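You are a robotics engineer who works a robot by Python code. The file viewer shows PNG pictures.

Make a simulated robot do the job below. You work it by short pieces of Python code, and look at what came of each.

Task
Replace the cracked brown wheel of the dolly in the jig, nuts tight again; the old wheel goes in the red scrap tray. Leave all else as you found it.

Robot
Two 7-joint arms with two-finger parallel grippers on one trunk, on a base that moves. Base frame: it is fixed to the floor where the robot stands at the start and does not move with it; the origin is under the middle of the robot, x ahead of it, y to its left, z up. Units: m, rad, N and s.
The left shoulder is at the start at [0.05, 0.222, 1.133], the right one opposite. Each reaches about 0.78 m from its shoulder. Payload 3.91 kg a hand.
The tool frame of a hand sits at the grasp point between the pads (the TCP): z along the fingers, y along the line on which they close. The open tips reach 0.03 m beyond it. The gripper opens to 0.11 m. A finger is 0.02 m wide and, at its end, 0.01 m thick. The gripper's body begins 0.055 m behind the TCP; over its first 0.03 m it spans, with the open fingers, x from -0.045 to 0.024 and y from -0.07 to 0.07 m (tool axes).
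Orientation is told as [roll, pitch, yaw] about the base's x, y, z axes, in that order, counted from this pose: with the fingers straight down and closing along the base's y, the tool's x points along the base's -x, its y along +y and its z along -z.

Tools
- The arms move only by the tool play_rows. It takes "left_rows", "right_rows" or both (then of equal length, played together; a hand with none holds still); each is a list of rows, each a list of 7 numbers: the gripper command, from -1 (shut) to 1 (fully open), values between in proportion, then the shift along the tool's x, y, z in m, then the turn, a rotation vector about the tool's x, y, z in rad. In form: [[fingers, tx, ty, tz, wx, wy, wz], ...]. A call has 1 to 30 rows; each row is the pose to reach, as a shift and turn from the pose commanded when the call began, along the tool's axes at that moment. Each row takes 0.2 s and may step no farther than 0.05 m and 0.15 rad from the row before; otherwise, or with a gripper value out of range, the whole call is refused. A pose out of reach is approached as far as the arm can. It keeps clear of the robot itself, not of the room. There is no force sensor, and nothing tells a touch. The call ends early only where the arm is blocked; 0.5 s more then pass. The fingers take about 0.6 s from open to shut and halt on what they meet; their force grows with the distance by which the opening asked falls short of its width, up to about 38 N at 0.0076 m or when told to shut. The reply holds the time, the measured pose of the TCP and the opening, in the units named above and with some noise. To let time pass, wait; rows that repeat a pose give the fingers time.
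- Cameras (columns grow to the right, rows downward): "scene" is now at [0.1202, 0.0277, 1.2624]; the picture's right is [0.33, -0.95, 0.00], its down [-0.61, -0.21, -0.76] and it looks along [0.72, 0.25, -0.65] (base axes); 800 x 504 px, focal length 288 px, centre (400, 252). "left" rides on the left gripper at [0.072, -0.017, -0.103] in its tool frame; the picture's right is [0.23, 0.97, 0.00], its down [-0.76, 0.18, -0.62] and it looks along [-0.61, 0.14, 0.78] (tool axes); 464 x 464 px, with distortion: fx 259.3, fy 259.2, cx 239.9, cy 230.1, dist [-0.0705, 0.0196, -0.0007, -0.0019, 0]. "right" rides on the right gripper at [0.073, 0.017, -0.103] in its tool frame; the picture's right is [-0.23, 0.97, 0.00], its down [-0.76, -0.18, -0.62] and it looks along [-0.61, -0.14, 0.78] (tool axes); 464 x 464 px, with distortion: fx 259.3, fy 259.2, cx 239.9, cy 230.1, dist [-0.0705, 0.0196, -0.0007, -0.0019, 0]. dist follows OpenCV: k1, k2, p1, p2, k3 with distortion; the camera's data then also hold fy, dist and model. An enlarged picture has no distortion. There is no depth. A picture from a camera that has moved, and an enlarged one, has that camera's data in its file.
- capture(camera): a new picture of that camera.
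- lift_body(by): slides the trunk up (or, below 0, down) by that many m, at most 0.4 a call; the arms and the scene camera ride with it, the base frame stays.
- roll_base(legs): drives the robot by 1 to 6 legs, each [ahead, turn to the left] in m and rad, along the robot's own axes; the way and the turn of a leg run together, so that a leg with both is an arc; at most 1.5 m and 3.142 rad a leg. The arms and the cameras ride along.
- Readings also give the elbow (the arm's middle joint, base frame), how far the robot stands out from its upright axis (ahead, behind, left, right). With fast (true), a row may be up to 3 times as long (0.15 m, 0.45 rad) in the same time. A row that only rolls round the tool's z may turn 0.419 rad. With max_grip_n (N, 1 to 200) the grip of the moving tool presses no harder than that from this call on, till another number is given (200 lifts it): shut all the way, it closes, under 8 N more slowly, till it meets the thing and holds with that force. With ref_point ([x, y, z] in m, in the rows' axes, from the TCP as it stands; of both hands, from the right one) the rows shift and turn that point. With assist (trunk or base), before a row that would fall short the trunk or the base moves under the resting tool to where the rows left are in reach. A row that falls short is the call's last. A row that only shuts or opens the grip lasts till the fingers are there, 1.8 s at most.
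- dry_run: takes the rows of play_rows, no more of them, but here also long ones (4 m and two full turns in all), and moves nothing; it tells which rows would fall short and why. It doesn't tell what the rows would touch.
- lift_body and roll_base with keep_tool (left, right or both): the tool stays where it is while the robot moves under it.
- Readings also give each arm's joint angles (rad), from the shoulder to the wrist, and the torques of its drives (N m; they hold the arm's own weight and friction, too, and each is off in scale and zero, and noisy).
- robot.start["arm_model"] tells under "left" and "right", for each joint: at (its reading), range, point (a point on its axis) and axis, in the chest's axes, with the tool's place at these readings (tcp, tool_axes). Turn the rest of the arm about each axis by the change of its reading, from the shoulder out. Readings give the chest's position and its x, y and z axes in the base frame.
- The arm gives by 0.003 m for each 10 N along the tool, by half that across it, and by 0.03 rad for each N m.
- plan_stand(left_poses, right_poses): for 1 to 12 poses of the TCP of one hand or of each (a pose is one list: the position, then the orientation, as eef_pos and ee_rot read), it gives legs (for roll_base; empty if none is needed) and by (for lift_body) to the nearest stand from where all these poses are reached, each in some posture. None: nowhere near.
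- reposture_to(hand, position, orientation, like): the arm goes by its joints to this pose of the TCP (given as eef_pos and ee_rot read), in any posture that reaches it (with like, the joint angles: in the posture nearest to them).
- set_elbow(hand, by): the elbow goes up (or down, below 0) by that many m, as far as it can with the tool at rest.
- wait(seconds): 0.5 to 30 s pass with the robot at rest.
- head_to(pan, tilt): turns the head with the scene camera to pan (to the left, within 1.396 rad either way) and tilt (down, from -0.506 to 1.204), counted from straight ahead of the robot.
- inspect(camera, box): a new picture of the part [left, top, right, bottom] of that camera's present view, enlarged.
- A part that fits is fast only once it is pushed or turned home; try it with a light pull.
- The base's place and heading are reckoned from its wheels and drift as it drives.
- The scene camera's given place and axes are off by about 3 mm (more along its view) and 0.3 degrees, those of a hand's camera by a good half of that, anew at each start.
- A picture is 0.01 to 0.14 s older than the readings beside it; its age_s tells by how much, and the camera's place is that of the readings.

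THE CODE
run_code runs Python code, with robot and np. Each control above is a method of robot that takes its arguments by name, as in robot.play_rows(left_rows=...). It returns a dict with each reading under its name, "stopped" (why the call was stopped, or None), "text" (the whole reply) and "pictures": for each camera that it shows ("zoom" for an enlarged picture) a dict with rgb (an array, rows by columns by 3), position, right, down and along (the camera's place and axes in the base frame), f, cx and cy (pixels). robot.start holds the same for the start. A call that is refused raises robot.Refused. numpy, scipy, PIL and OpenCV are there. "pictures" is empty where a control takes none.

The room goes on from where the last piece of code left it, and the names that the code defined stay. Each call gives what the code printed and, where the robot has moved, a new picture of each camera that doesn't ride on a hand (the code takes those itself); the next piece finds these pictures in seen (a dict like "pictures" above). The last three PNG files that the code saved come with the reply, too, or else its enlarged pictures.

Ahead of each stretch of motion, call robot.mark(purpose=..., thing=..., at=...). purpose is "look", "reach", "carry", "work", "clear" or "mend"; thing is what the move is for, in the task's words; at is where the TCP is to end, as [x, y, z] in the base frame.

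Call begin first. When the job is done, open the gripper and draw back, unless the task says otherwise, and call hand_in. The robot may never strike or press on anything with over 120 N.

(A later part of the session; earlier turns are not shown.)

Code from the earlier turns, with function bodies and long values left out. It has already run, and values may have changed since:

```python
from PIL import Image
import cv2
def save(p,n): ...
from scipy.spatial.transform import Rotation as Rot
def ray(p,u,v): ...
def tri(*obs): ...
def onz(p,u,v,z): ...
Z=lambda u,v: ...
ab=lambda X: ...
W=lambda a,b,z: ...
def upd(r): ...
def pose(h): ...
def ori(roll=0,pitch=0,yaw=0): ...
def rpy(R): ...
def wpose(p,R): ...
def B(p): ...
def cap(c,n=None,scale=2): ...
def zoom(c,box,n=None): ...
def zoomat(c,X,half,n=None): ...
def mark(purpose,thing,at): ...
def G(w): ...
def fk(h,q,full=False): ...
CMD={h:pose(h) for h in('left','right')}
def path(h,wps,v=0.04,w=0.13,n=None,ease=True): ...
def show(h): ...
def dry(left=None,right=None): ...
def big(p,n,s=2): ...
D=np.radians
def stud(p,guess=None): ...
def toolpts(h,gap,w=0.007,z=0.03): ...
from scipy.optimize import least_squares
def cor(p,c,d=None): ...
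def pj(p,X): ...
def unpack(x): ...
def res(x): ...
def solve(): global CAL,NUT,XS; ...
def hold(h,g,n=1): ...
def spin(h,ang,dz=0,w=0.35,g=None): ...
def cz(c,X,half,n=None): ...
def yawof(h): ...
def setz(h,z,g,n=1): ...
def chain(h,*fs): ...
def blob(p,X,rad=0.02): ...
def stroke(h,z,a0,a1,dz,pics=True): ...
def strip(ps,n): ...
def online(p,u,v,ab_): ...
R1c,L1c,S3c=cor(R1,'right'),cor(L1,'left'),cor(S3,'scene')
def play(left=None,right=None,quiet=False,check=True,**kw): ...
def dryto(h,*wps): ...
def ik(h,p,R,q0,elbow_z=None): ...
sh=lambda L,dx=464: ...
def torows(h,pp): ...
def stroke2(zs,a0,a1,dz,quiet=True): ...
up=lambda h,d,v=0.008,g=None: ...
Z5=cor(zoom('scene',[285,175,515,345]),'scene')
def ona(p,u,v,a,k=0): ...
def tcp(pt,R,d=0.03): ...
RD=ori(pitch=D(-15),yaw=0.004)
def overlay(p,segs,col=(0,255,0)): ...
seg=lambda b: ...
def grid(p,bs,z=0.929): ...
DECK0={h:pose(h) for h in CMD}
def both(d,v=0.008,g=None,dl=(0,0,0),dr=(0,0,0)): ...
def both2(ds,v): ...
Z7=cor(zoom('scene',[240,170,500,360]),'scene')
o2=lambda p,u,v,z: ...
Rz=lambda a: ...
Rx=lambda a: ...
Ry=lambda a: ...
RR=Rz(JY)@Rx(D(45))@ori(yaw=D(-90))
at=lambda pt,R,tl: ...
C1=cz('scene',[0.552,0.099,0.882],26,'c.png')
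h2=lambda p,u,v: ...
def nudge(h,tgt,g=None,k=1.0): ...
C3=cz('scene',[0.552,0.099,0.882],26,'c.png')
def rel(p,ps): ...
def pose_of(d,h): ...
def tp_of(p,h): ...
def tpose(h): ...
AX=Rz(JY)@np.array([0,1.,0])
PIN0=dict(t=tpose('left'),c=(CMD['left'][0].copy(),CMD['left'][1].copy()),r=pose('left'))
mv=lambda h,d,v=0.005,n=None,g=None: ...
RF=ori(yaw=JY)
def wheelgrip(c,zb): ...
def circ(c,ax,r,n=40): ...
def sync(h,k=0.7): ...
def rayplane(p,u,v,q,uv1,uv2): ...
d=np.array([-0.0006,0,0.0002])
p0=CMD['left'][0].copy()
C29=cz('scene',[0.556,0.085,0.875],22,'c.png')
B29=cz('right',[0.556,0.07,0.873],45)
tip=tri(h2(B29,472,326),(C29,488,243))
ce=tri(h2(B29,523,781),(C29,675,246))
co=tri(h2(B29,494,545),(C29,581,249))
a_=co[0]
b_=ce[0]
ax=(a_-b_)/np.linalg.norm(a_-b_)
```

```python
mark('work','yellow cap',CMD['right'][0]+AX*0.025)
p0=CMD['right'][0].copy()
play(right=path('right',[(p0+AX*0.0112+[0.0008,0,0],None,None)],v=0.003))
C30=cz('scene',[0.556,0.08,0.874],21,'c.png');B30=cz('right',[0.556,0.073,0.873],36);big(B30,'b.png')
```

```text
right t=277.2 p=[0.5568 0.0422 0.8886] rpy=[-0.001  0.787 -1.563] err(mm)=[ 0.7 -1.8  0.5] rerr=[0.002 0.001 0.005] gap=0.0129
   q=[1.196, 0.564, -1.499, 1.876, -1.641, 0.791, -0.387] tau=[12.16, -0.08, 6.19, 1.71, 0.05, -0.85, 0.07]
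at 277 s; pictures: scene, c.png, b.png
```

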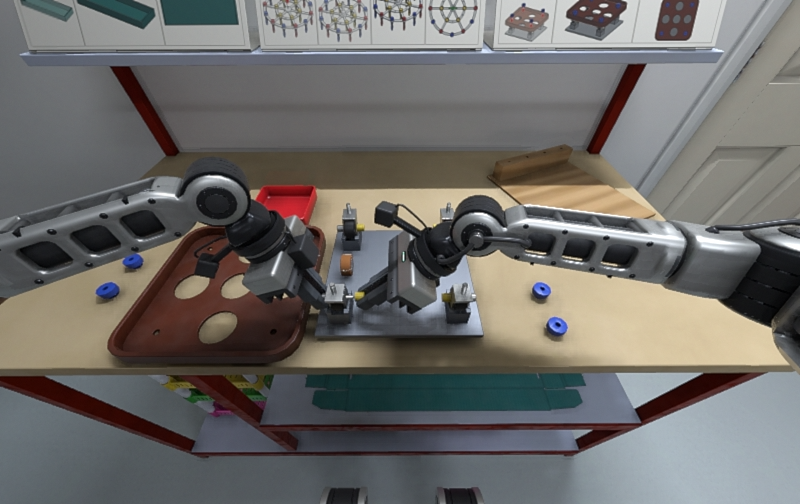

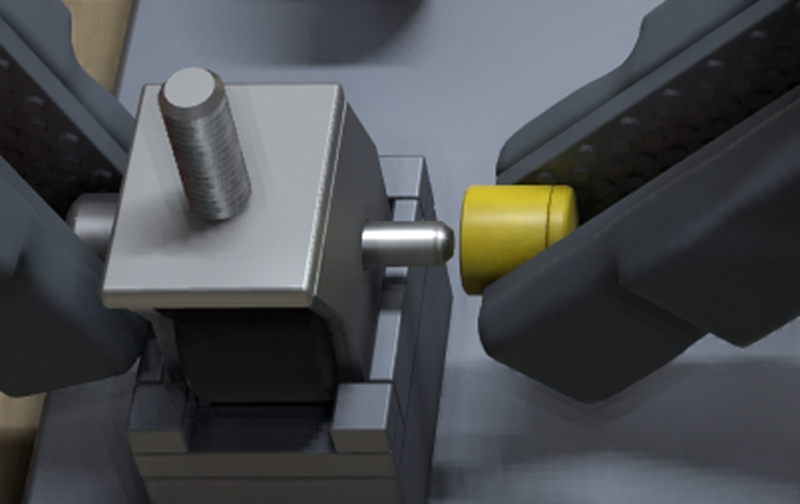

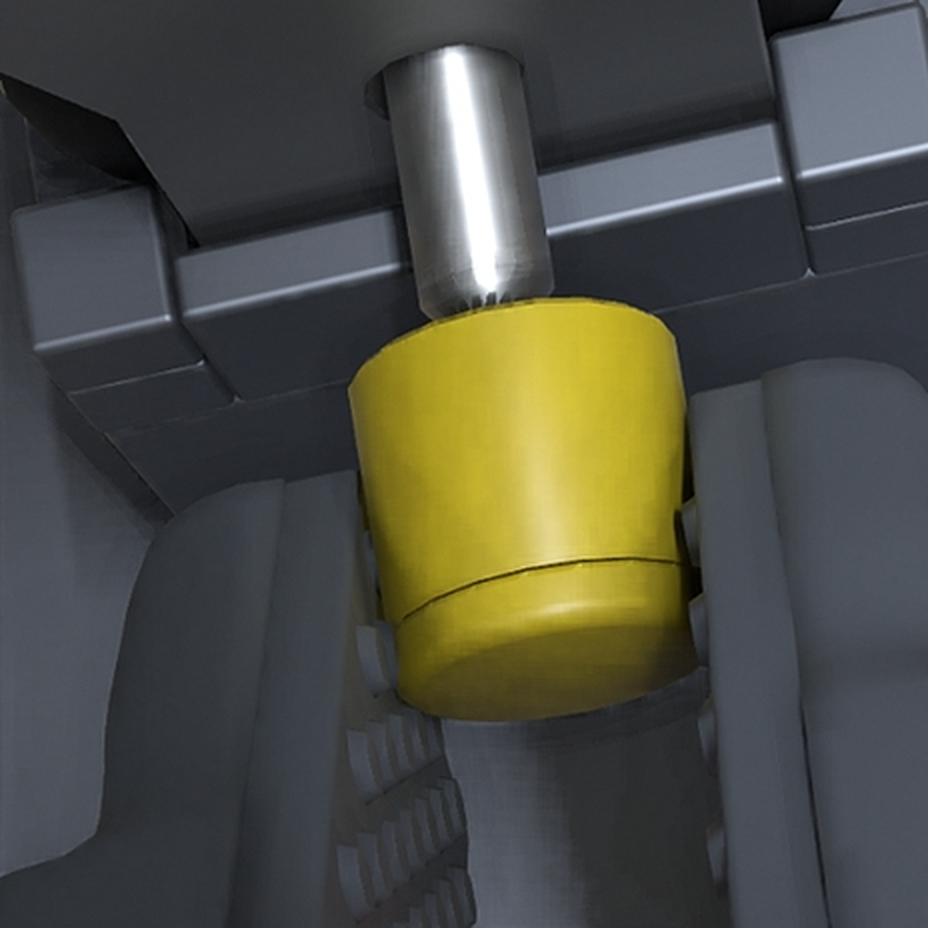

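```python
p0=CMD['right'][0].copy();d=np.array([-0.0005,0,0])
play(right=path('right',[(p0+d+AX*0.001,None,None),(p0+d+AX*0.009,None,None)],v=0.002))
show('left')
C31=cz('scene',[0.556,0.09,0.874],21,'c.png');B31=cz('right',[0.556,0.08,0.873],36);save(B31,'b.png')
```

```text
right t=278.5 p=[0.5571 0.051  0.8891] rpy=[-0.001  0.787 -1.563] err(mm)=[ 1.5 -2.   1. ] rerr=[0.002 0.001 0.005] gap=0.0129
   q=[1.199, 0.532, -1.501, 1.864, -1.66, 0.792, -0.361] tau=[12.37, -0.11, 6.12, 1.16, 0.14, -0.88, 0.02]
left t=278.5 p=[0.5565 0.1339 0.8943] rpy=[-0.001 -0.351 -1.562] err(mm)=[ 0.5 -0.2 -0. ] rerr=[-0.002  0.001  0.004] gap=0.0123
   q=[1.152, 0.906, -1.279, 2.037, 1.487, -1.335, -0.492] tau=[10.13, 1.31, 5.99, 1.03, 0.1, 0.33, -0.02]
at 279 s; pictures: scene, c.png, b.png
```

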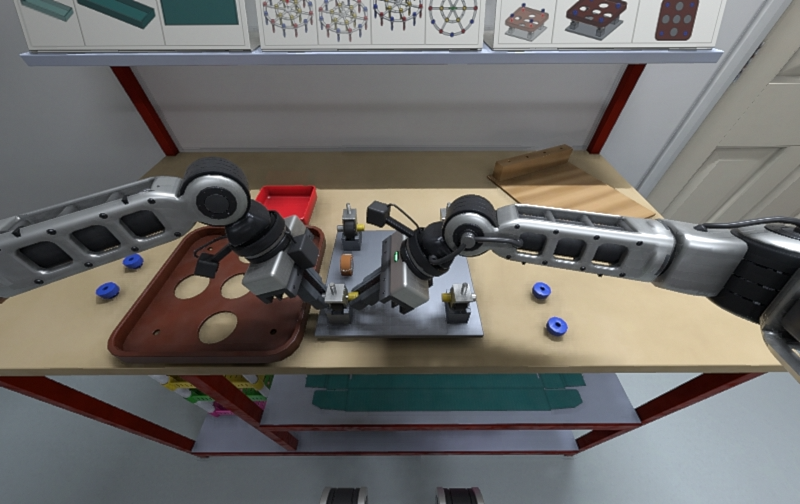

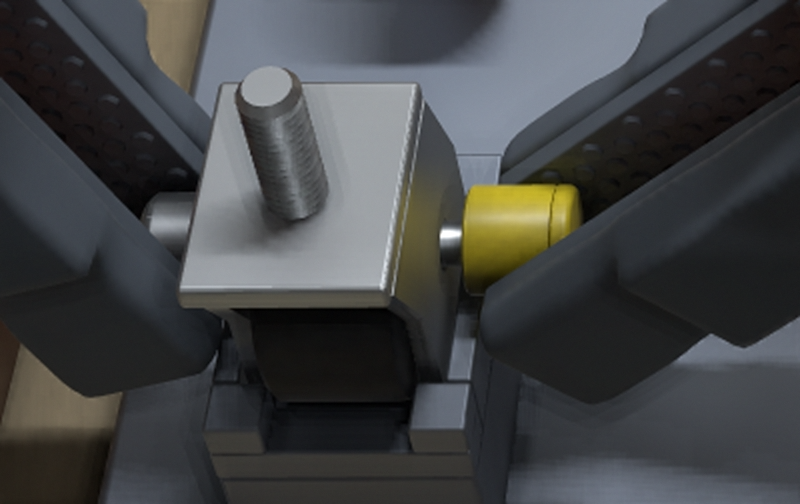

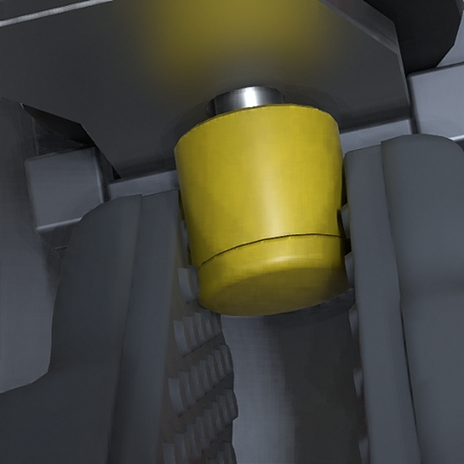

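```python
pR=CMD['right'][0].copy();pL=CMD['left'][0].copy()
pr=[(pR+AX*s,RR if False else CMD['right'][1],-1) for s in(0.0015,0.003,0.0042,0.0054,0.0066,0.0078)]
pl=[(pL-AX*s,CMD['left'][1],-1) for s in(0,0,0.0007,0.0015,0.0023,0.003)]
play(left=pl,right=pr)
C32=cz('scene',[0.556,0.09,0.874],21,'c.png');B32=cz('right',[0.556,0.08,0.873],36);A32=cz('left',[0.555,0.112,0.876],45);strip([A32,B32],'b.png')
```

```text
left t=279.9 p=[0.5558 0.1351 0.8945] rpy=[-0.002 -0.34  -1.561] err(mm)=[-0.2  4.   0.2] rerr=[0.009 0.002 0.005] gap=0.0123
   q=[1.154, 0.904, -1.279, 2.035, 1.484, -1.344, -0.487] tau=[10.42, -1.53, 6.28, 2.2, 0.77, 1.72, -0.02]
right t=279.9 p=[0.5561 0.0564 0.8891] rpy=[-0.003  0.779 -1.564] err(mm)=[ 0.6 -4.4  1. ] rerr=[-0.006  0.002  0.005] gap=0.0129
   q=[1.203, 0.515, -1.504, 1.854, -1.669, 0.801, -0.346] tau=[11.73, -4.87, 7.56, 1.67, 0.13, -2.48, -0.04]
at 280 s; pictures: scene, c.png, b.png
```

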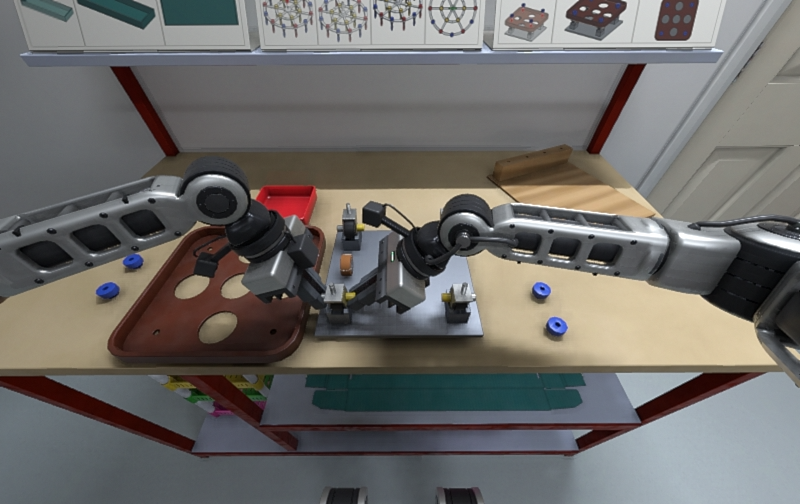

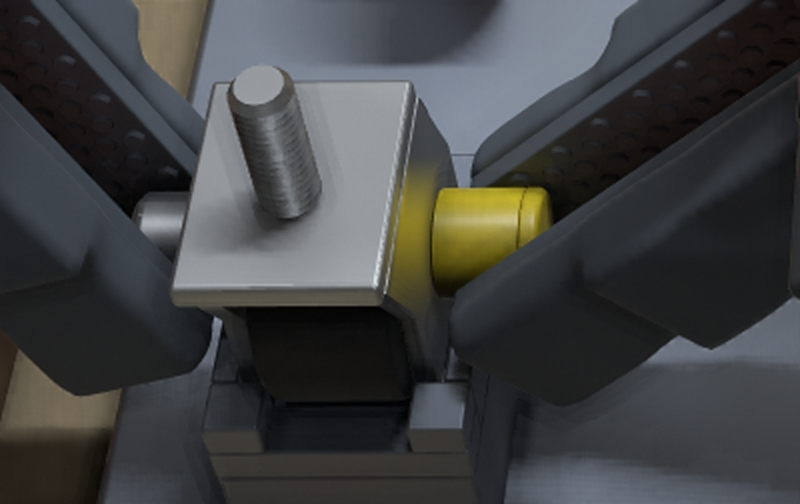

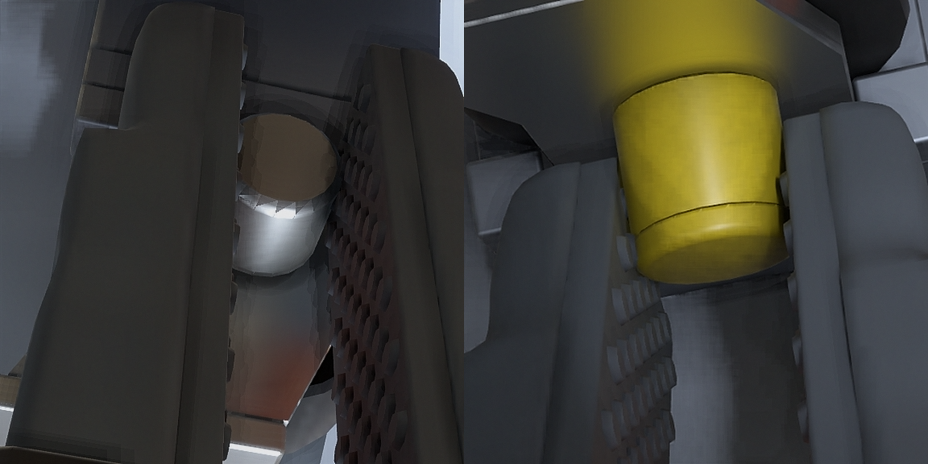

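```python
def capspan(p):
    im=p['rgb'].astype(int);m=((im[...,0]>90)&(im[...,1]>70)&(im[...,2]<0.45*im[...,1])).astype(np.uint8)
    n,lab,st,cen=cv2.connectedComponentsWithStats(m);k=1+np.argmax(st[1:,4]);return st[k]
for p,(u0,v0),(u1,v1),(u2,v2) in[(C1,(255,257),(597,250),(568,255)),(C3,(258,245),(597,245),(568,250)),(C32,(133,228),(553,222),(518,235))]:
    a,b,c_=ona(p,u0,v0,0.556)[1],ona(p,u1,v1,0.556)[1],ona(p,u2,v2,0.556)[1];print(a,b,a-b,a-c_)
Cz=cz('scene',[0.556,0.099,0.874],21);big(Cz,'c.png')
```

```text
0.12795240207283856 0.07160439050324774 0.05634801156959082 0.051436305230058016
0.12686513734313057 0.07151059519355371 0.05535454214957686 0.05045256507910009
0.12717331583163444 0.07172573155085406 0.05544758428078038 0.05049519145615719
at 280 s; pictures: c.png
```

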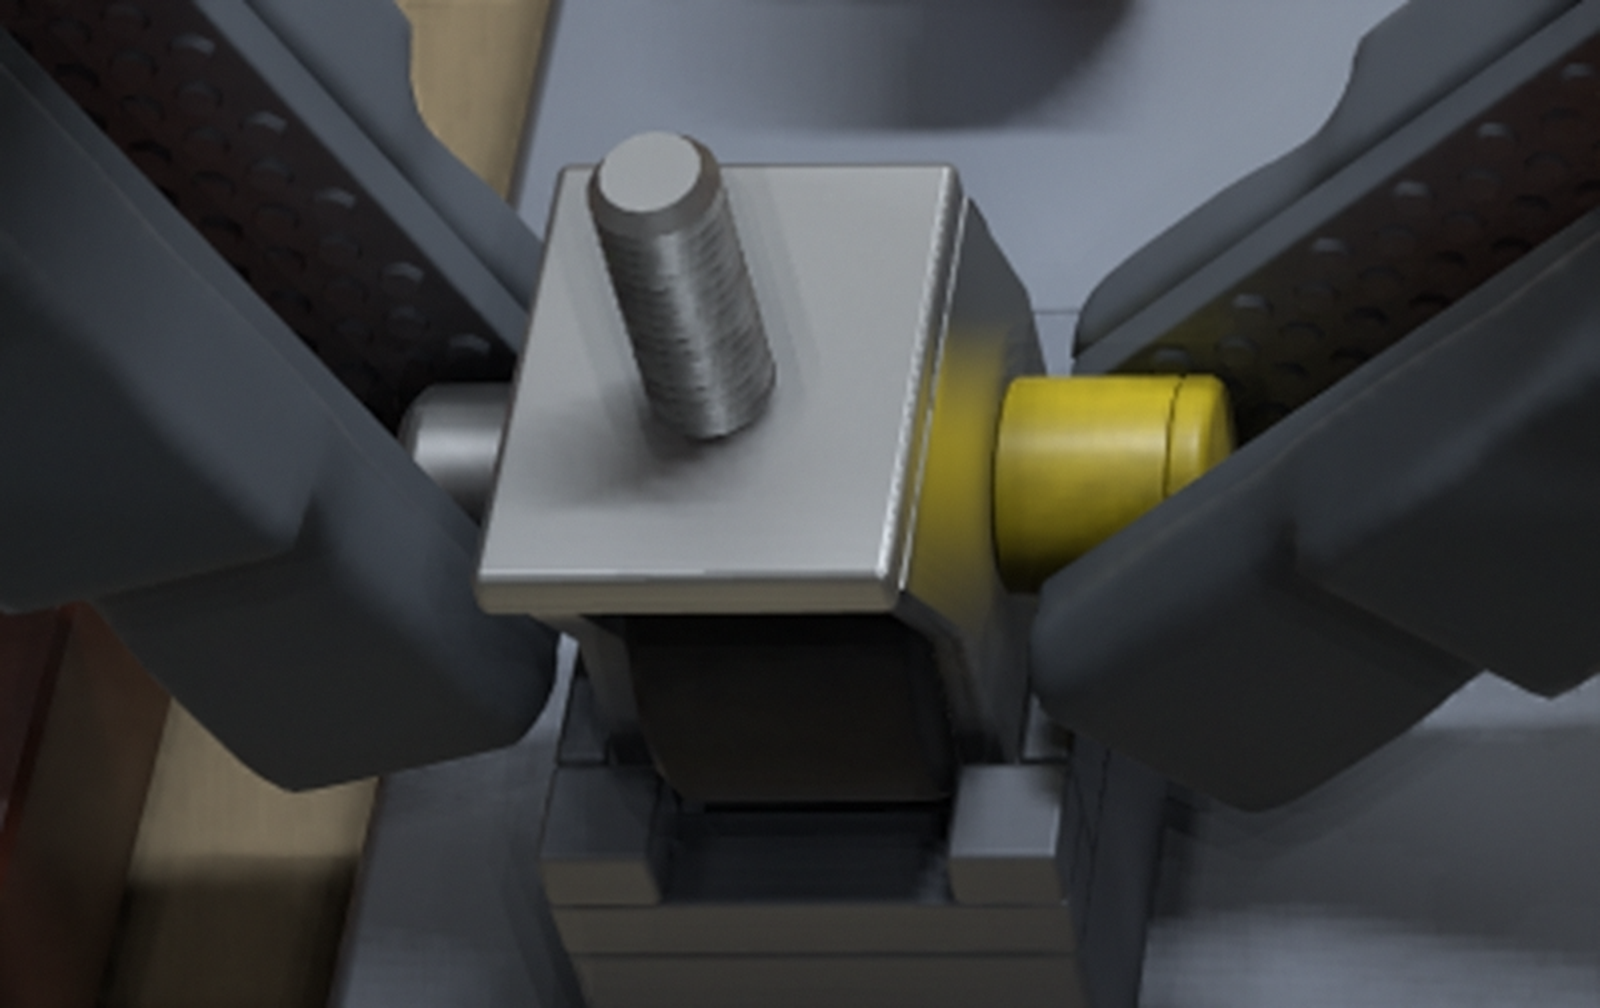

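```python
RcR=CMD['right'][1];RcL=CMD['left'][1]
play(left=[(pL-AX*s,RcL,-1) for s in(0.0048,0.0066)],right=[(pR+AX*s,RcR,-1) for s in(0.0088,0.0098)])
play(left=[(pL-AX*s,RcL,-1) for s in(0.004,0.0015,-0.0005,-0.0018)],right=[(pR+AX*s,RcR,-1) for s in(0.0075,0.005,0.0035,0.0022)])
C33=cz('scene',[0.556,0.09,0.874],21,'c.png');B33=cz('right',[0.556,0.08,0.873],36);A33=cz('left',[0.555,0.112,0.876],45);strip([A33,B33],'b.png')
```

```text
left t=280.5 p=[0.5558 0.1348 0.8945] rpy=[-0.003 -0.332 -1.559] err(mm)=[-0.2  7.3  0.2] rerr=[0.017 0.003 0.007] gap=0.0123
   q=[1.157, 0.899, -1.281, 2.035, 1.48, -1.353, -0.482] tau=[10.55, -5.01, 6.53, 2.8, 1.21, 3.13, 0.05]
right t=280.5 p=[0.5561 0.0564 0.8888] rpy=[-0.001  0.775 -1.566] err(mm)=[ 0.6 -6.4  0.7] rerr=[-0.01   0.001  0.001] gap=0.0129
   q=[1.203, 0.515, -1.504, 1.855, -1.672, 0.803, -0.34] tau=[12.67, -7.44, 8.04, 3.51, 0.52, -3.08, 0.14]
left t=281.5 p=[0.5558 0.1352 0.8944] rpy=[ 0.    -0.35  -1.562] err(mm)=[-0.2 -0.7  0.1] rerr=[-0.001 -0.     0.005] gap=0.0123
   q=[1.148, 0.909, -1.276, 2.037, 1.487, -1.337, -0.496] tau=[9.71, 2.63, 5.99, 0.69, 0.05, -0.02, -0.09]
right t=281.5 p=[0.5561 0.0563 0.8893] rpy=[ 0.002  0.788 -1.561] err(mm)=[0.5 1.1 1.2] rerr=[ 0.003 -0.001  0.004] gap=0.0129
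   q=[1.197, 0.52, -1.501, 1.857, -1.669, 0.792, -0.353] tau=[11.7, 1.23, 6.47, 1.3, 0.15, -0.65, 0.01]
at 282 s; pictures: scene, c.png, b.png
```

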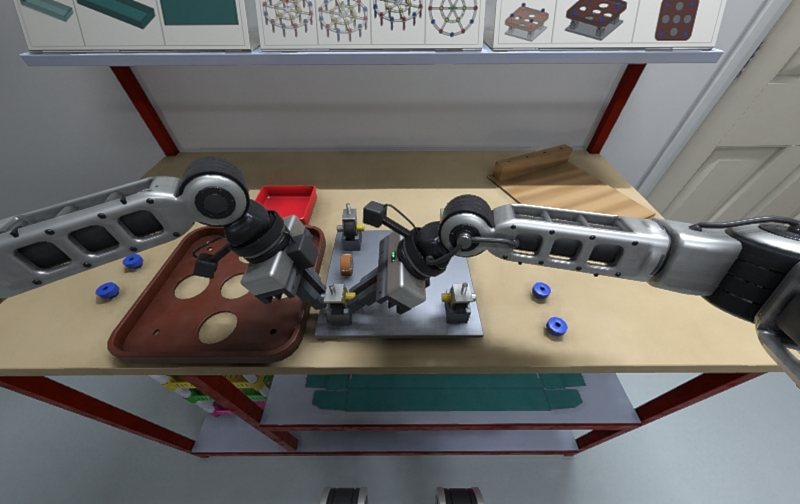

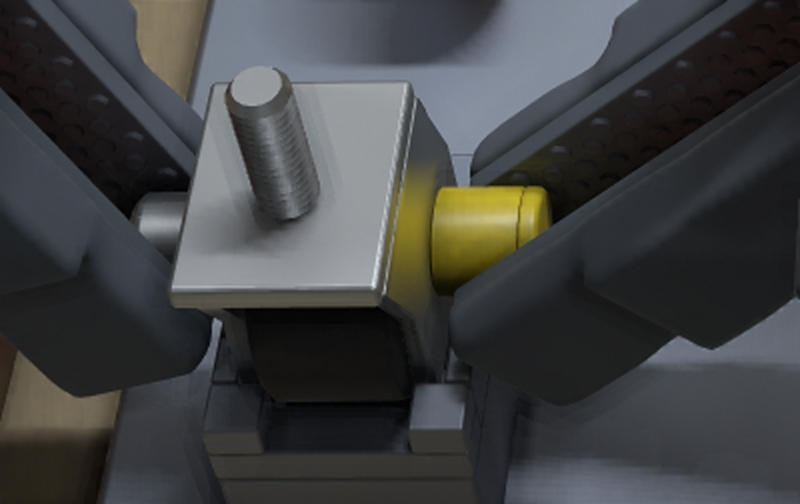

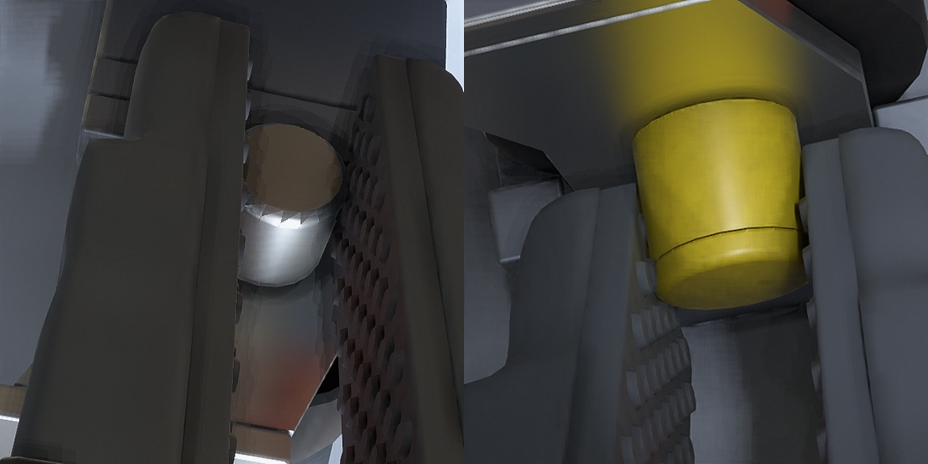

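```python
play(left=[(pL+AX*0.0027,RcL,-1)],right=[(pR+AX*0.0015,RcR,-1)])
C34=cz('scene',[0.556,0.09,0.874],21,'c.png')
```

```text
left t=281.8 p=[0.5557 0.1352 0.8945] rpy=[-0.003 -0.352 -1.563] err(mm)=[-0.3 -1.6  0.2] rerr=[-0.003  0.003  0.003] gap=0.0123
   q=[1.148, 0.911, -1.276, 2.037, 1.489, -1.335, -0.496] tau=[9.7, 3.64, 6.11, 0.71, -0.04, -0.37, -0.12]
right t=281.8 p=[0.556  0.0562 0.8893] rpy=[ 0.002  0.789 -1.563] err(mm)=[0.4 1.7 1.2] rerr=[ 0.004 -0.001  0.002] gap=0.0129
   q=[1.197, 0.52, -1.501, 1.857, -1.667, 0.792, -0.353] tau=[11.58, 1.4, 6.41, 0.63, 0.09, -0.5, -0.06]
at 282 s; pictures: scene, c.png
```

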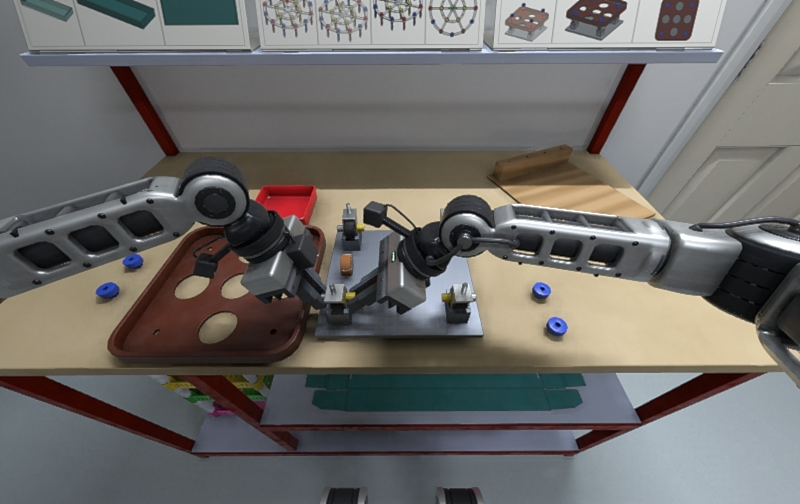

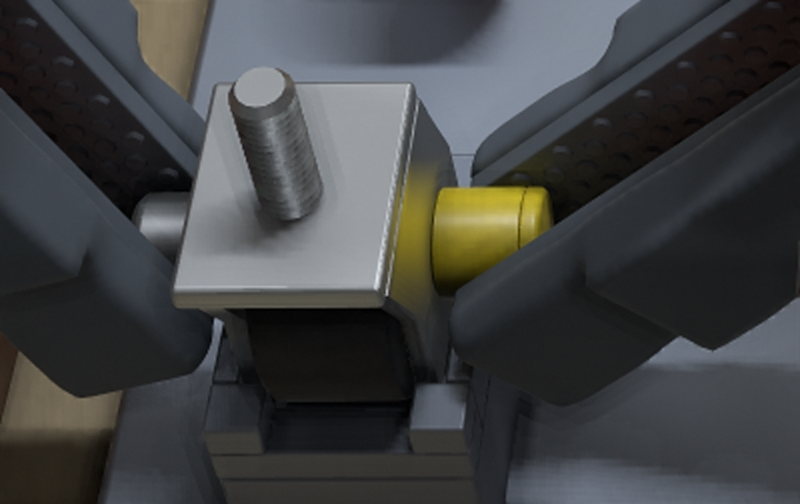

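```python
mark('clear','axle pin and yellow cap',CMD['left'][0]+[0,0.02,0.06])
play(left=[(pL+AX*0.0005,RcL,-1),(pL+AX*0.0005,RcL,G(0.028))],right=[(pR+AX*0.0036,RcR,-1),(pR+AX*0.0036,RcR,G(0.028))],quiet=True)
sync('right',0.7);sync('left',0.5)
ow=np.array([0.6425,0.1005,0.8765])
pl0=CMD['left'][0];pr0=CMD['right'][0]
mark('reach','cracked brown wheel',ow)
pl=path('left',[(pl0+[0,0.014,0.02],None,None),(pl0+[0,0.025,0.07],None,None),([0.62,0.135,0.975],ori(yaw=D(-30)),G(0.04)),(ow+[0,0,0.06],RF,None)],w=0.145,v=0.03)
pr=path('right',[(pr0+[0,-0.016,0.018],None,None),(pr0+[0,-0.03,0.07],None,None),([0.59,-0.11,0.985],RD,G(0.026))],w=0.145,v=0.03)
print(len(pl),len(pr))
play(left=pl,right=pr)
A35=cz('left',[0.642,0.1,0.85],50,'b.png');C35=cz('scene',[0.552,0.099,0.882],26)
Image.fromarray(np.vstack([C1['rgb'],C35['rgb']])).save('c.png')
```

```text
sync right [ 1.3 -1.1  1. ] [ 0.0035 -0.0021  0.0027]
sync left [0.4 1.  0.4] [-0.003  -0.0001  0.0032]
15 17
left t=286.4 p=[0.642  0.0996 0.9366] rpy=[ 0.001  0.002 -0.003] err(mm)=[-0.5 -0.9  0.1] rerr=[ 0.001  0.002 -0.007] gap=0.0393
   q=[1.401, 0.482, -1.356, 1.587, 1.424, -1.71, 1.075] tau=[13.94, 0.55, 6.29, 0.57, 0.07, -0.02, -0.08]
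right t=286.4 p=[ 0.5906 -0.1104  0.9847] rpy=[-0.001 -0.262  0.001] err(mm)=[ 0.6 -0.4 -0.3] rerr=[-0.001 -0.    -0.003] gap=0.0272
   q=[1.676, 0.654, -1.559, 2.032, -1.719, 1.552, -1.765] tau=[12.0, -0.05, 5.82, -1.36, -0.27, -0.15, 0.03]
at 286 s; pictures: scene, b.png, c.png
```

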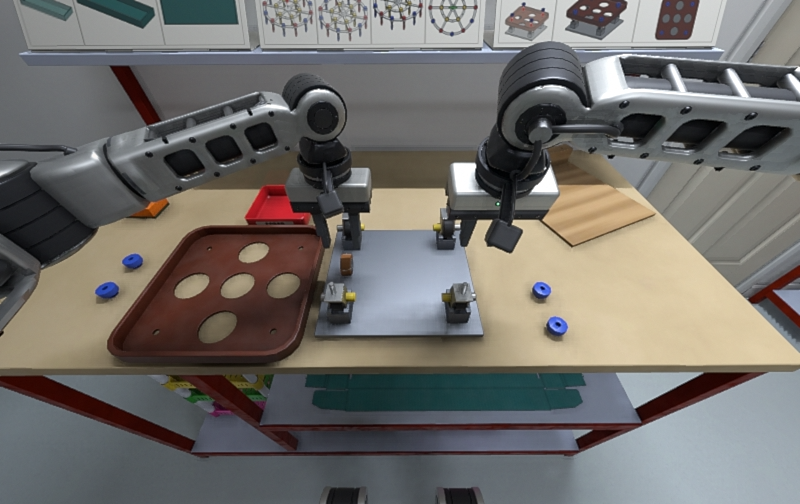

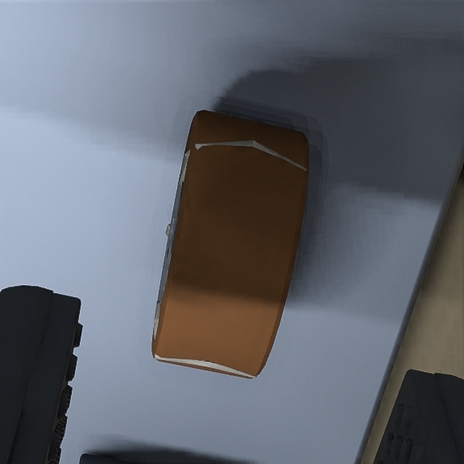

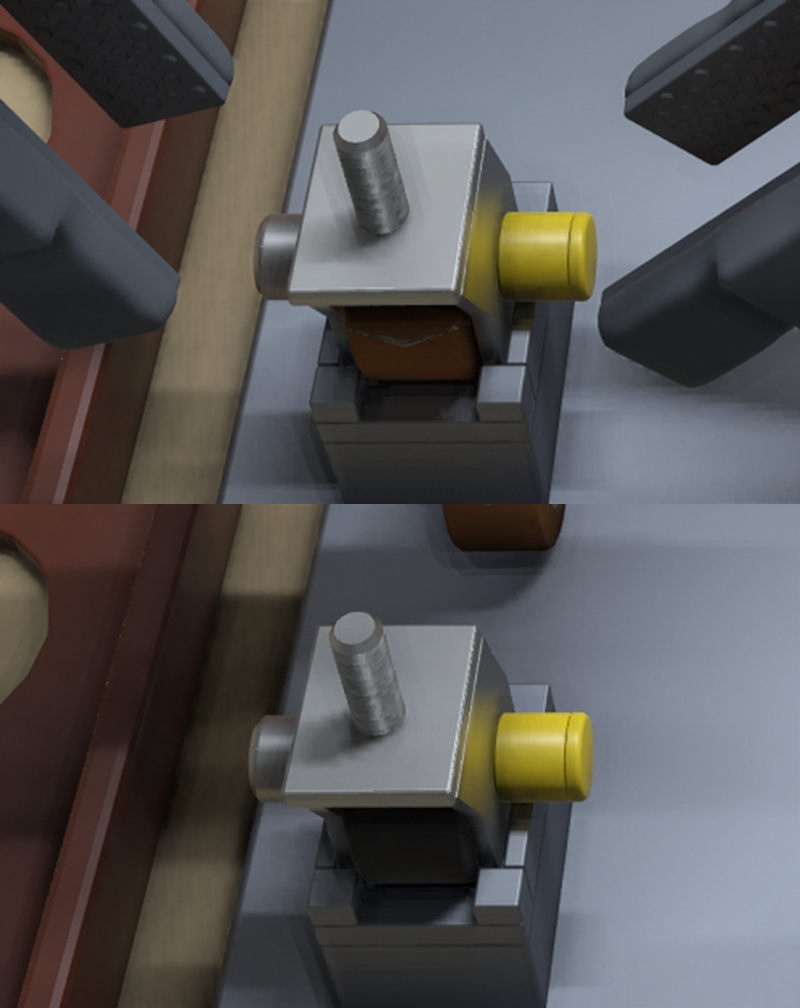

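```python
wc=onz(A35,233,243,0.851);print(wc)
print(tri((L1c,322/2,402/2),(S3c,307,235)),tri((L1c,457/2,425/2),(S3c,247,235)))
T4=np.array([onz(L1c,u/2,v/2,0.85) for u,v in[(322,402),(457,425),(437,515),(318,498)]]);print(T4,T4.mean(0))
ow[:2]=wc[:2]
play(left=path('left',[(ow,None,G(0.036))],v=0.018))
play(left=hold('left',-1))
```

```text
[0.643  0.1001 0.851 ]
(array([0.782 , 0.2087, 0.8489]), array([0.0026, 0.0026])) (array([0.7749, 0.3368, 0.855 ]), array([0.0026, 0.0026]))
[[0.7784 0.2105 0.85  ]
 [0.7756 0.3386 0.85  ]
 [0.8991 0.3412 0.85  ]
 [0.9033 0.2113 0.85  ]] [0.8391 0.2754 0.85  ]
left t=288.1 p=[0.6424 0.0988 0.8745] rpy=[0.005 0.003 0.004] err(mm)=[-0.6 -1.3 -2. ] rerr=[ 0.005  0.003 -0.   ] gap=0.036
   q=[1.297, 0.475, -1.403, 1.553, 1.33, -1.609, 1.059] tau=[13.3, -0.46, 6.14, 0.9, -0.03, 0.03, 0.0]
left t=288.6 p=[0.6425 0.0987 0.8745] rpy=[0.005 0.003 0.004] err(mm)=[-0.5 -1.4 -2. ] rerr=[ 0.005  0.003 -0.   ] gap=0.0176
   q=[1.297, 0.475, -1.403, 1.553, 1.328, -1.609, 1.059] tau=[13.53, 0.21, 6.03, 0.93, 0.09, -0.01, -0.05]
at 289 s; pictures: scene
```

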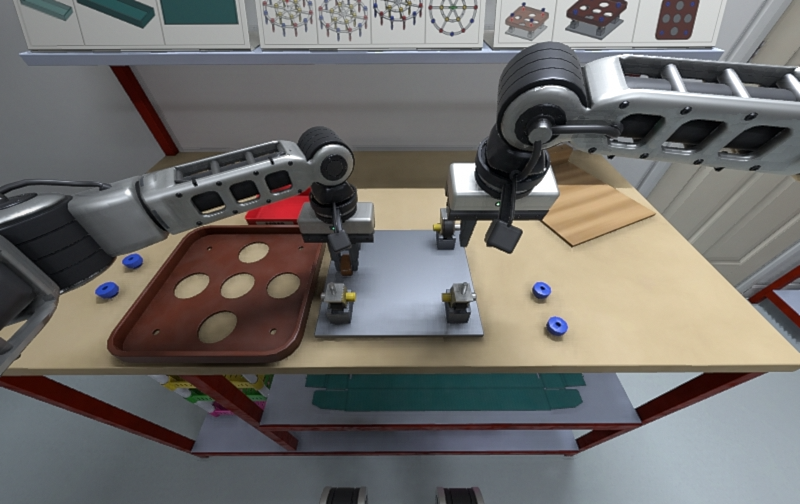

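```python
RT=ori(pitch=D(-30));tT=at([0.835,0.2755,0.8455],RT,[0,0,0.0245])+[0,0.001,0.001]
mark('carry','cracked brown wheel',tT)
p0=CMD['left'][0]
pl=chain('left',lambda:path('left',[(p0+[0,0.005,0.04],None,None),([0.66,0.2,0.945],ori(pitch=D(-8)),None),(tT+[-0.015,0,0.065],RT,None),(tT+[0,0,0.03],None,None),(tT+[0,0,0.007],None,None)],v=0.035),lambda:path('left',[(tT+[0,0,-0.001],None,None)],v=0.003))
play(left=pl)
A36=cz('left',[0.835,0.2755,0.84],110,'b.png');C36=cz('scene',[0.835,0.2755,0.84],32,'c.png')
```

```text
left t=292.2 p=[0.8229 0.2761 0.8664] rpy=[ 0.004 -0.52  -0.003] err(mm)=[ 0.1 -0.4 -0.3] rerr=[ 0.003  0.004 -0.001] gap=0.0176
   q=[1.279, 0.637, -1.37, 1.101, 1.096, -1.028, 0.529] tau=[15.32, 1.42, 5.9, 0.8, -0.14, 0.38, -0.07]
at 292 s; pictures: scene, b.png, c.png
```

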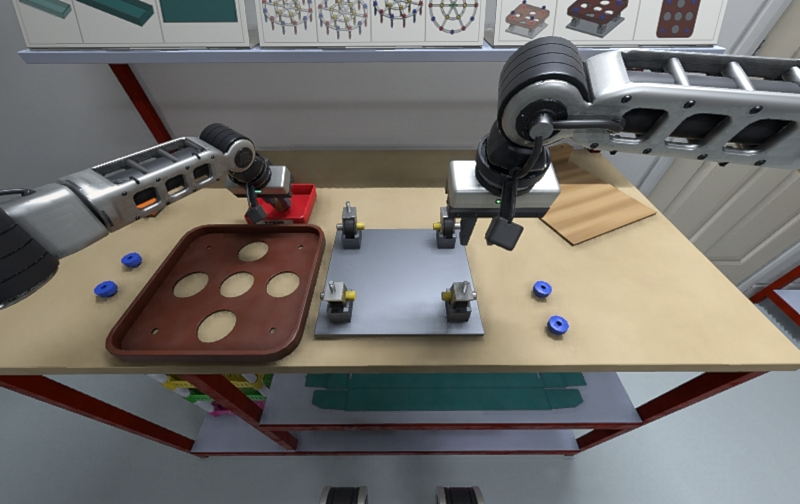

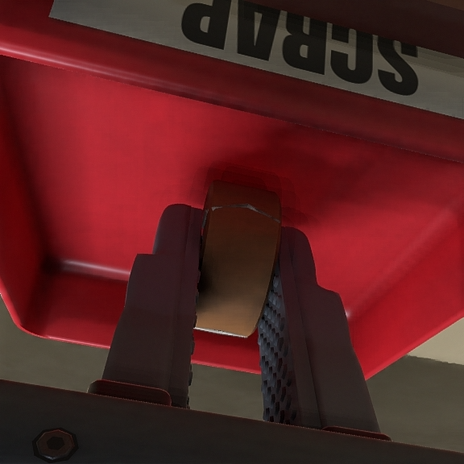

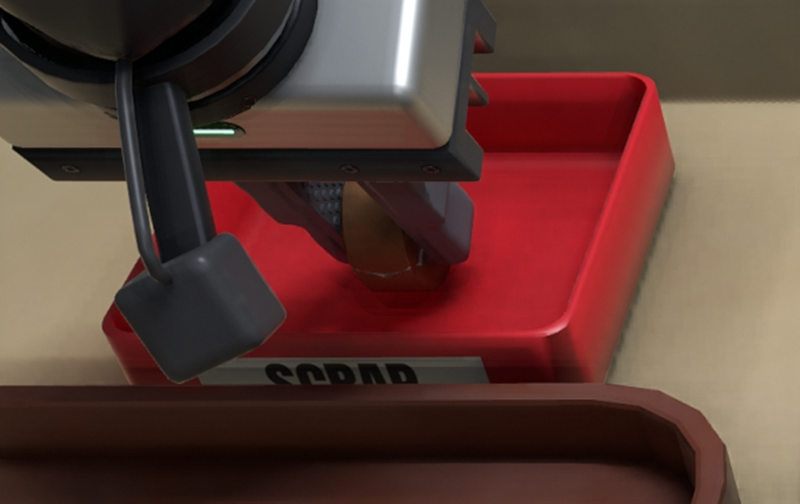

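```python
mark('clear','cracked brown wheel',CMD['left'][0]+[-0.03,0,0.06])
play(left=[(CMD['left'][0]+[0,0,-0.0012],RT,-1),(CMD['left'][0]+[0,0,-0.0012],RT,G(0.036))])
dl=np.array([0.6088,0.4440,0.8632]);dr=np.array([0.6098,0.1624,0.8628])
mark('reach','deck of the dolly',dl)
pl=path('left',[(CMD['left'][0]+[-0.012,0,0.045],None,None),([0.72,0.35,0.94],ori(pitch=D(-20)),None),(dl+[0,0,0.055],RD,G(0.026)),(dl+[0,0,0.035],None,None)],v=0.035)
pr=path('right',[([0.605,0.12,0.98],None,None),(dr+[0,0,0.1],None,None),(dr+[0,0,0.035],None,None)],v=0.035)
N=max(len(pl),len(pr));print(len(pl),len(pr))
play(left=pl,right=pr)
za=cz('left',[0.615,0.444,0.847],30);zb=cz('right',[0.615,0.162,0.847],30)
g2=lambda p,bs: overlay(p,[[[0.612,b,0.8475],[0.616,b,0.8475]] for b in bs])
strip([g2(za,[0.440,0.444,0.448]),g2(zb,[0.1584,0.1624,0.1664])],'a.png');C37=cz('scene',[0.835,0.2755,0.84],32,'c.png')
```

```text
left t=292.9 p=[0.8223 0.2748 0.8655] rpy=[ 0.002 -0.527 -0.002] err(mm)=[-0.4 -1.7 -0. ] rerr=[ 0.002 -0.003 -0.001] gap=0.0357
   q=[1.276, 0.639, -1.37, 1.105, 1.091, -1.019, 0.534] tau=[15.63, 1.7, 6.02, 1.08, -0.13, 0.33, -0.05]
11 11
left t=295.7 p=[0.6097 0.4431 0.8971] rpy=[ 0.005 -0.263  0.001] err(mm)=[ 0.9 -0.9 -1.1] rerr=[ 0.005 -0.001 -0.002] gap=0.0266
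   q=[1.183, 1.415, -1.299, 1.738, 1.401, -1.225, 0.342] tau=[7.48, 4.0, 6.46, 0.14, -0.07, 0.25, -0.03]
right t=295.7 p=[0.61   0.1625 0.8979] rpy=[-0.002 -0.261  0.002] err(mm)=[0.2 0.1 0.1] rerr=[-0.002  0.001 -0.003] gap=0.0272
   q=[1.532, -0.298, -1.705, 1.124, -1.812, 1.41, -1.684] tau=[12.5, 0.46, 5.27, -0.52, -0.29, -0.2, 0.05]
at 296 s; pictures: scene, a.png, c.png
```

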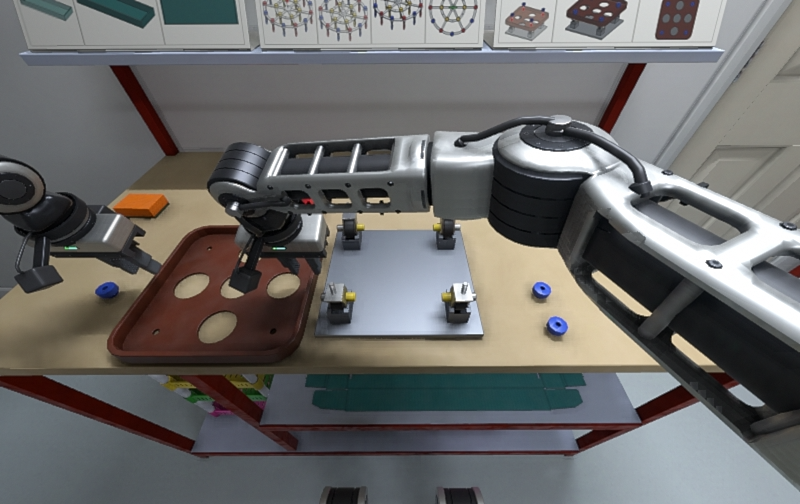

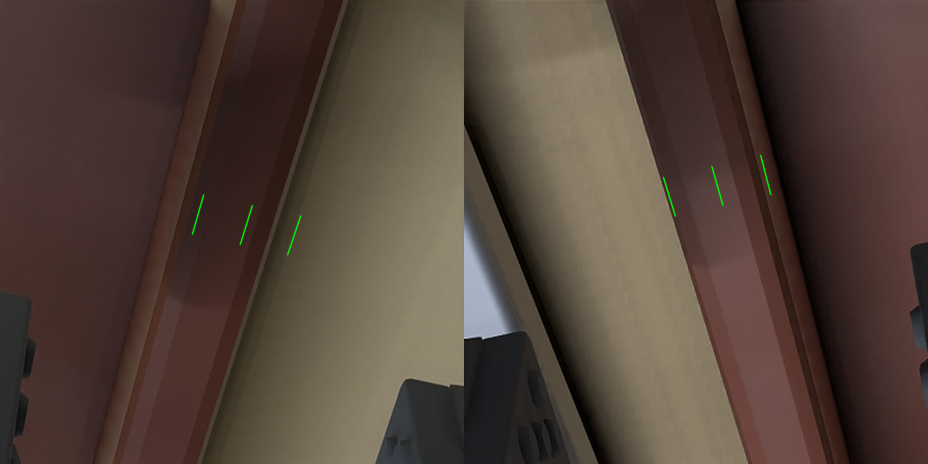

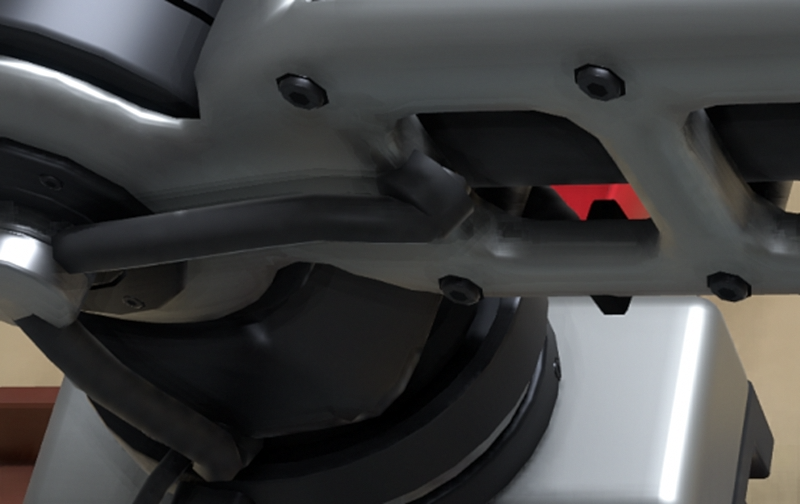

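```python
play(left=path('left',[(dl+[0,0.0003,0],None,G(0.022))],v=0.013),right=path('right',[(dr,None,G(0.022))],v=0.013),quiet=True)
play(left=hold('left',-1),right=hold('right',-1))
cur={h:(pose(h)[0]+tpose(h)[0])/2 for h in CMD};print(cur)
t0={h:DECK0[h][0] for h in CMD}
shift=np.mean([t0[h]-cur[h] for h in CMD],0);print(shift,[t0[h]-cur[h] for h in CMD])
mark('carry','deck of the dolly',t0['left'])
play(**both2([[0,0,0.015],[0.002,0,0.118],[0.006,-0.03,0.128],[shift[0],shift[1]+0.03,0.128],[shift[0],shift[1],shift[2]+0.034],[shift[0],shift[1],shift[2]+0.027]],0.026))
Z9=cor(zoom('scene',[285,165,515,335]),'scene');big(Z9,'b.png')
```

```text
left t=297.5 p=[0.6094 0.4449 0.8631] rpy=[ 0.005 -0.262  0.002] err(mm)=[ 0.6  0.6 -0.1] rerr=[ 0.005 -0.    -0.001] gap=0.0076
   q=[1.117, 1.398, -1.33, 1.71, 1.37, -1.131, 0.347] tau=[7.58, 3.59, 6.48, 0.4, 0.14, 0.3, -0.07]
right t=297.5 p=[0.6091 0.1619 0.8621] rpy=[-0.004 -0.261  0.002] err(mm)=[-0.7 -0.5 -0.7] rerr=[-0.004  0.001 -0.003] gap=0.0075
   q=[1.468, -0.311, -1.759, 1.087, -1.848, 1.353, -1.682] tau=[13.07, -1.15, 5.46, -0.65, -0.17, -0.34, 0.02]
{'left': array([0.6095, 0.4446, 0.8638]), 'right': array([0.6095, 0.1619, 0.8617])}
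[ 0.0219 -0.2989  0.0816] [array([ 0.0208, -0.2994,  0.0796]), array([ 0.023 , -0.2983,  0.0836])]
left t=301.5 p=[0.6291 0.146  0.9742] rpy=[ 0.007 -0.257  0.01 ] err(mm)=[-1.6  0.6  2.4] rerr=[0.007 0.005 0.008] gap=0.0076
   q=[1.442, 0.705, -1.325, 1.915, 1.286, -1.667, 1.169] tau=[12.69, -2.03, 7.42, 0.87, 0.1, 0.85, -0.08]
right t=301.5 p=[ 0.6327 -0.1373  0.971 ] rpy=[ 0.003 -0.262  0.007] err(mm)=[ 1.  -0.8 -0.4] rerr=[ 0.003 -0.     0.004] gap=0.0075
   q=[1.662, 0.696, -1.6, 1.899, -1.74, 1.478, -1.936] tau=[12.39, -0.74, 7.02, -1.45, -0.39, -0.85, 0.11]
at 302 s; pictures: scene, b.png
```

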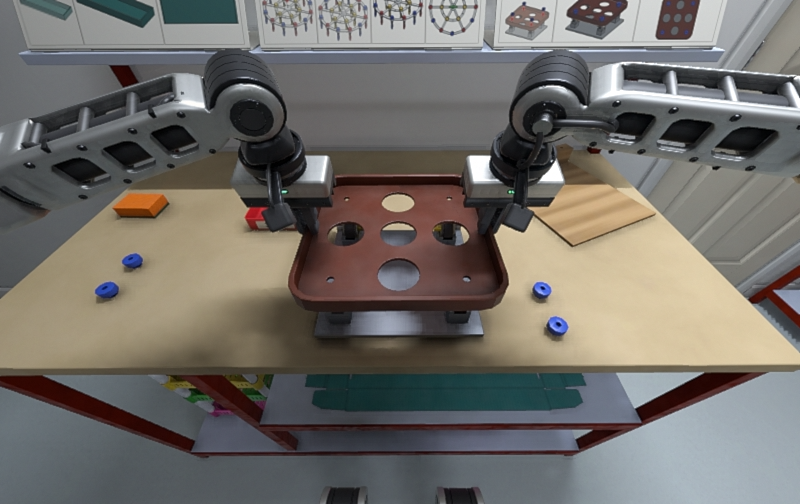

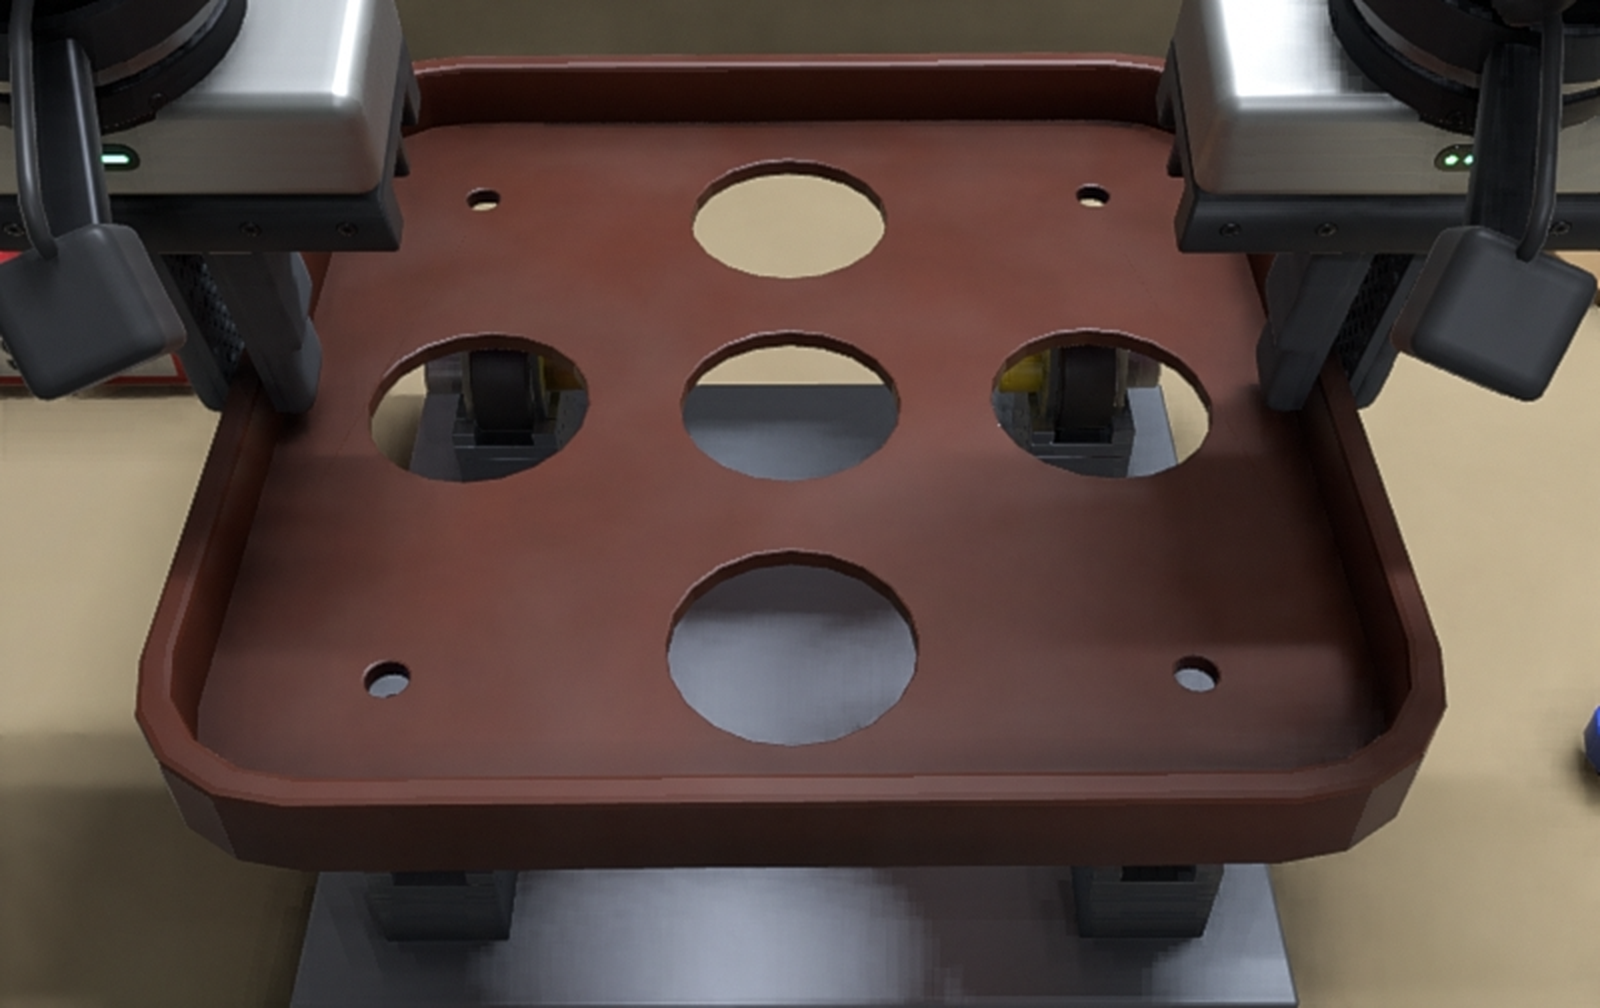

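```python
H0=np.array([onz(*h2(Z5,*uv),0.9087) for uv in[(404,684),(1178,682),(497,208),(1085,205)]])
ST0=np.array([onz(*h2(Z7,*uv),0.9235) for uv in[(600,612),(1305,611),(684,183),(1219,182)]]);print(H0,ST0)
Hc=H0.mean(0)
def fitdeck(p,uvs,extra=()):
    def f(x):
        X=(H0-Hc)@Rot.from_rotvec(x[3:]).as_matrix().T+Hc+x[:3]
        r=list((pj(p,X)-(np.array(uvs)/2-0.25)).ravel()/0.7)+list(x[3:5]/0.01)
        for q,i,uv in extra: r+=list((pj(q,X[i])[0]-uv)/6)
        return r
    s=least_squares(f,[0,0,0.027,0,0,0],x_scale=0.001);x=s.x
    X=(H0-Hc)@Rot.from_rotvec(x[3:]).as_matrix().T+Hc+x[:3];print(x,np.round(s.fun,1));print(np.round((X-ST0)*1000,1));return x,X
x,X=fitdeck(Z9,[(387,679),(1196,674),(484,199),(1093,195)])
za=cz('left',X[0],25);zb=cz('right',X[1],25)
strip([overlay(za,[[X[0]],circ(ST0[0],[0,0,1],0.002)]),overlay(zb,[[X[1]],circ(ST0[1],[0,0,1],0.002)])],'a.png')
```

```text
[[ 0.5429  0.0999  0.9087]
 [ 0.5436 -0.0912  0.9087]
 [ 0.733   0.101   0.9087]
 [ 0.7342 -0.0896  0.9087]] [[ 0.543   0.0993  0.9235]
 [ 0.5435 -0.0908  0.9235]
 [ 0.7342  0.1012  0.9235]
 [ 0.7345 -0.0895  0.9235]]
[ 0.0007  0.0004  0.0257  0.0005 -0.0048  0.0049] [-0.  -0.2  0.1  0.1 -0.   0.2 -0.  -0.1  0.1 -0.5]
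[[ 0.1  0.4 10.4]
 [ 1.3 -0.4 10.3]
 [-1.1  0.6 11.4]
 [ 0.8  0.8 11.3]]
at 302 s; pictures: a.png
```

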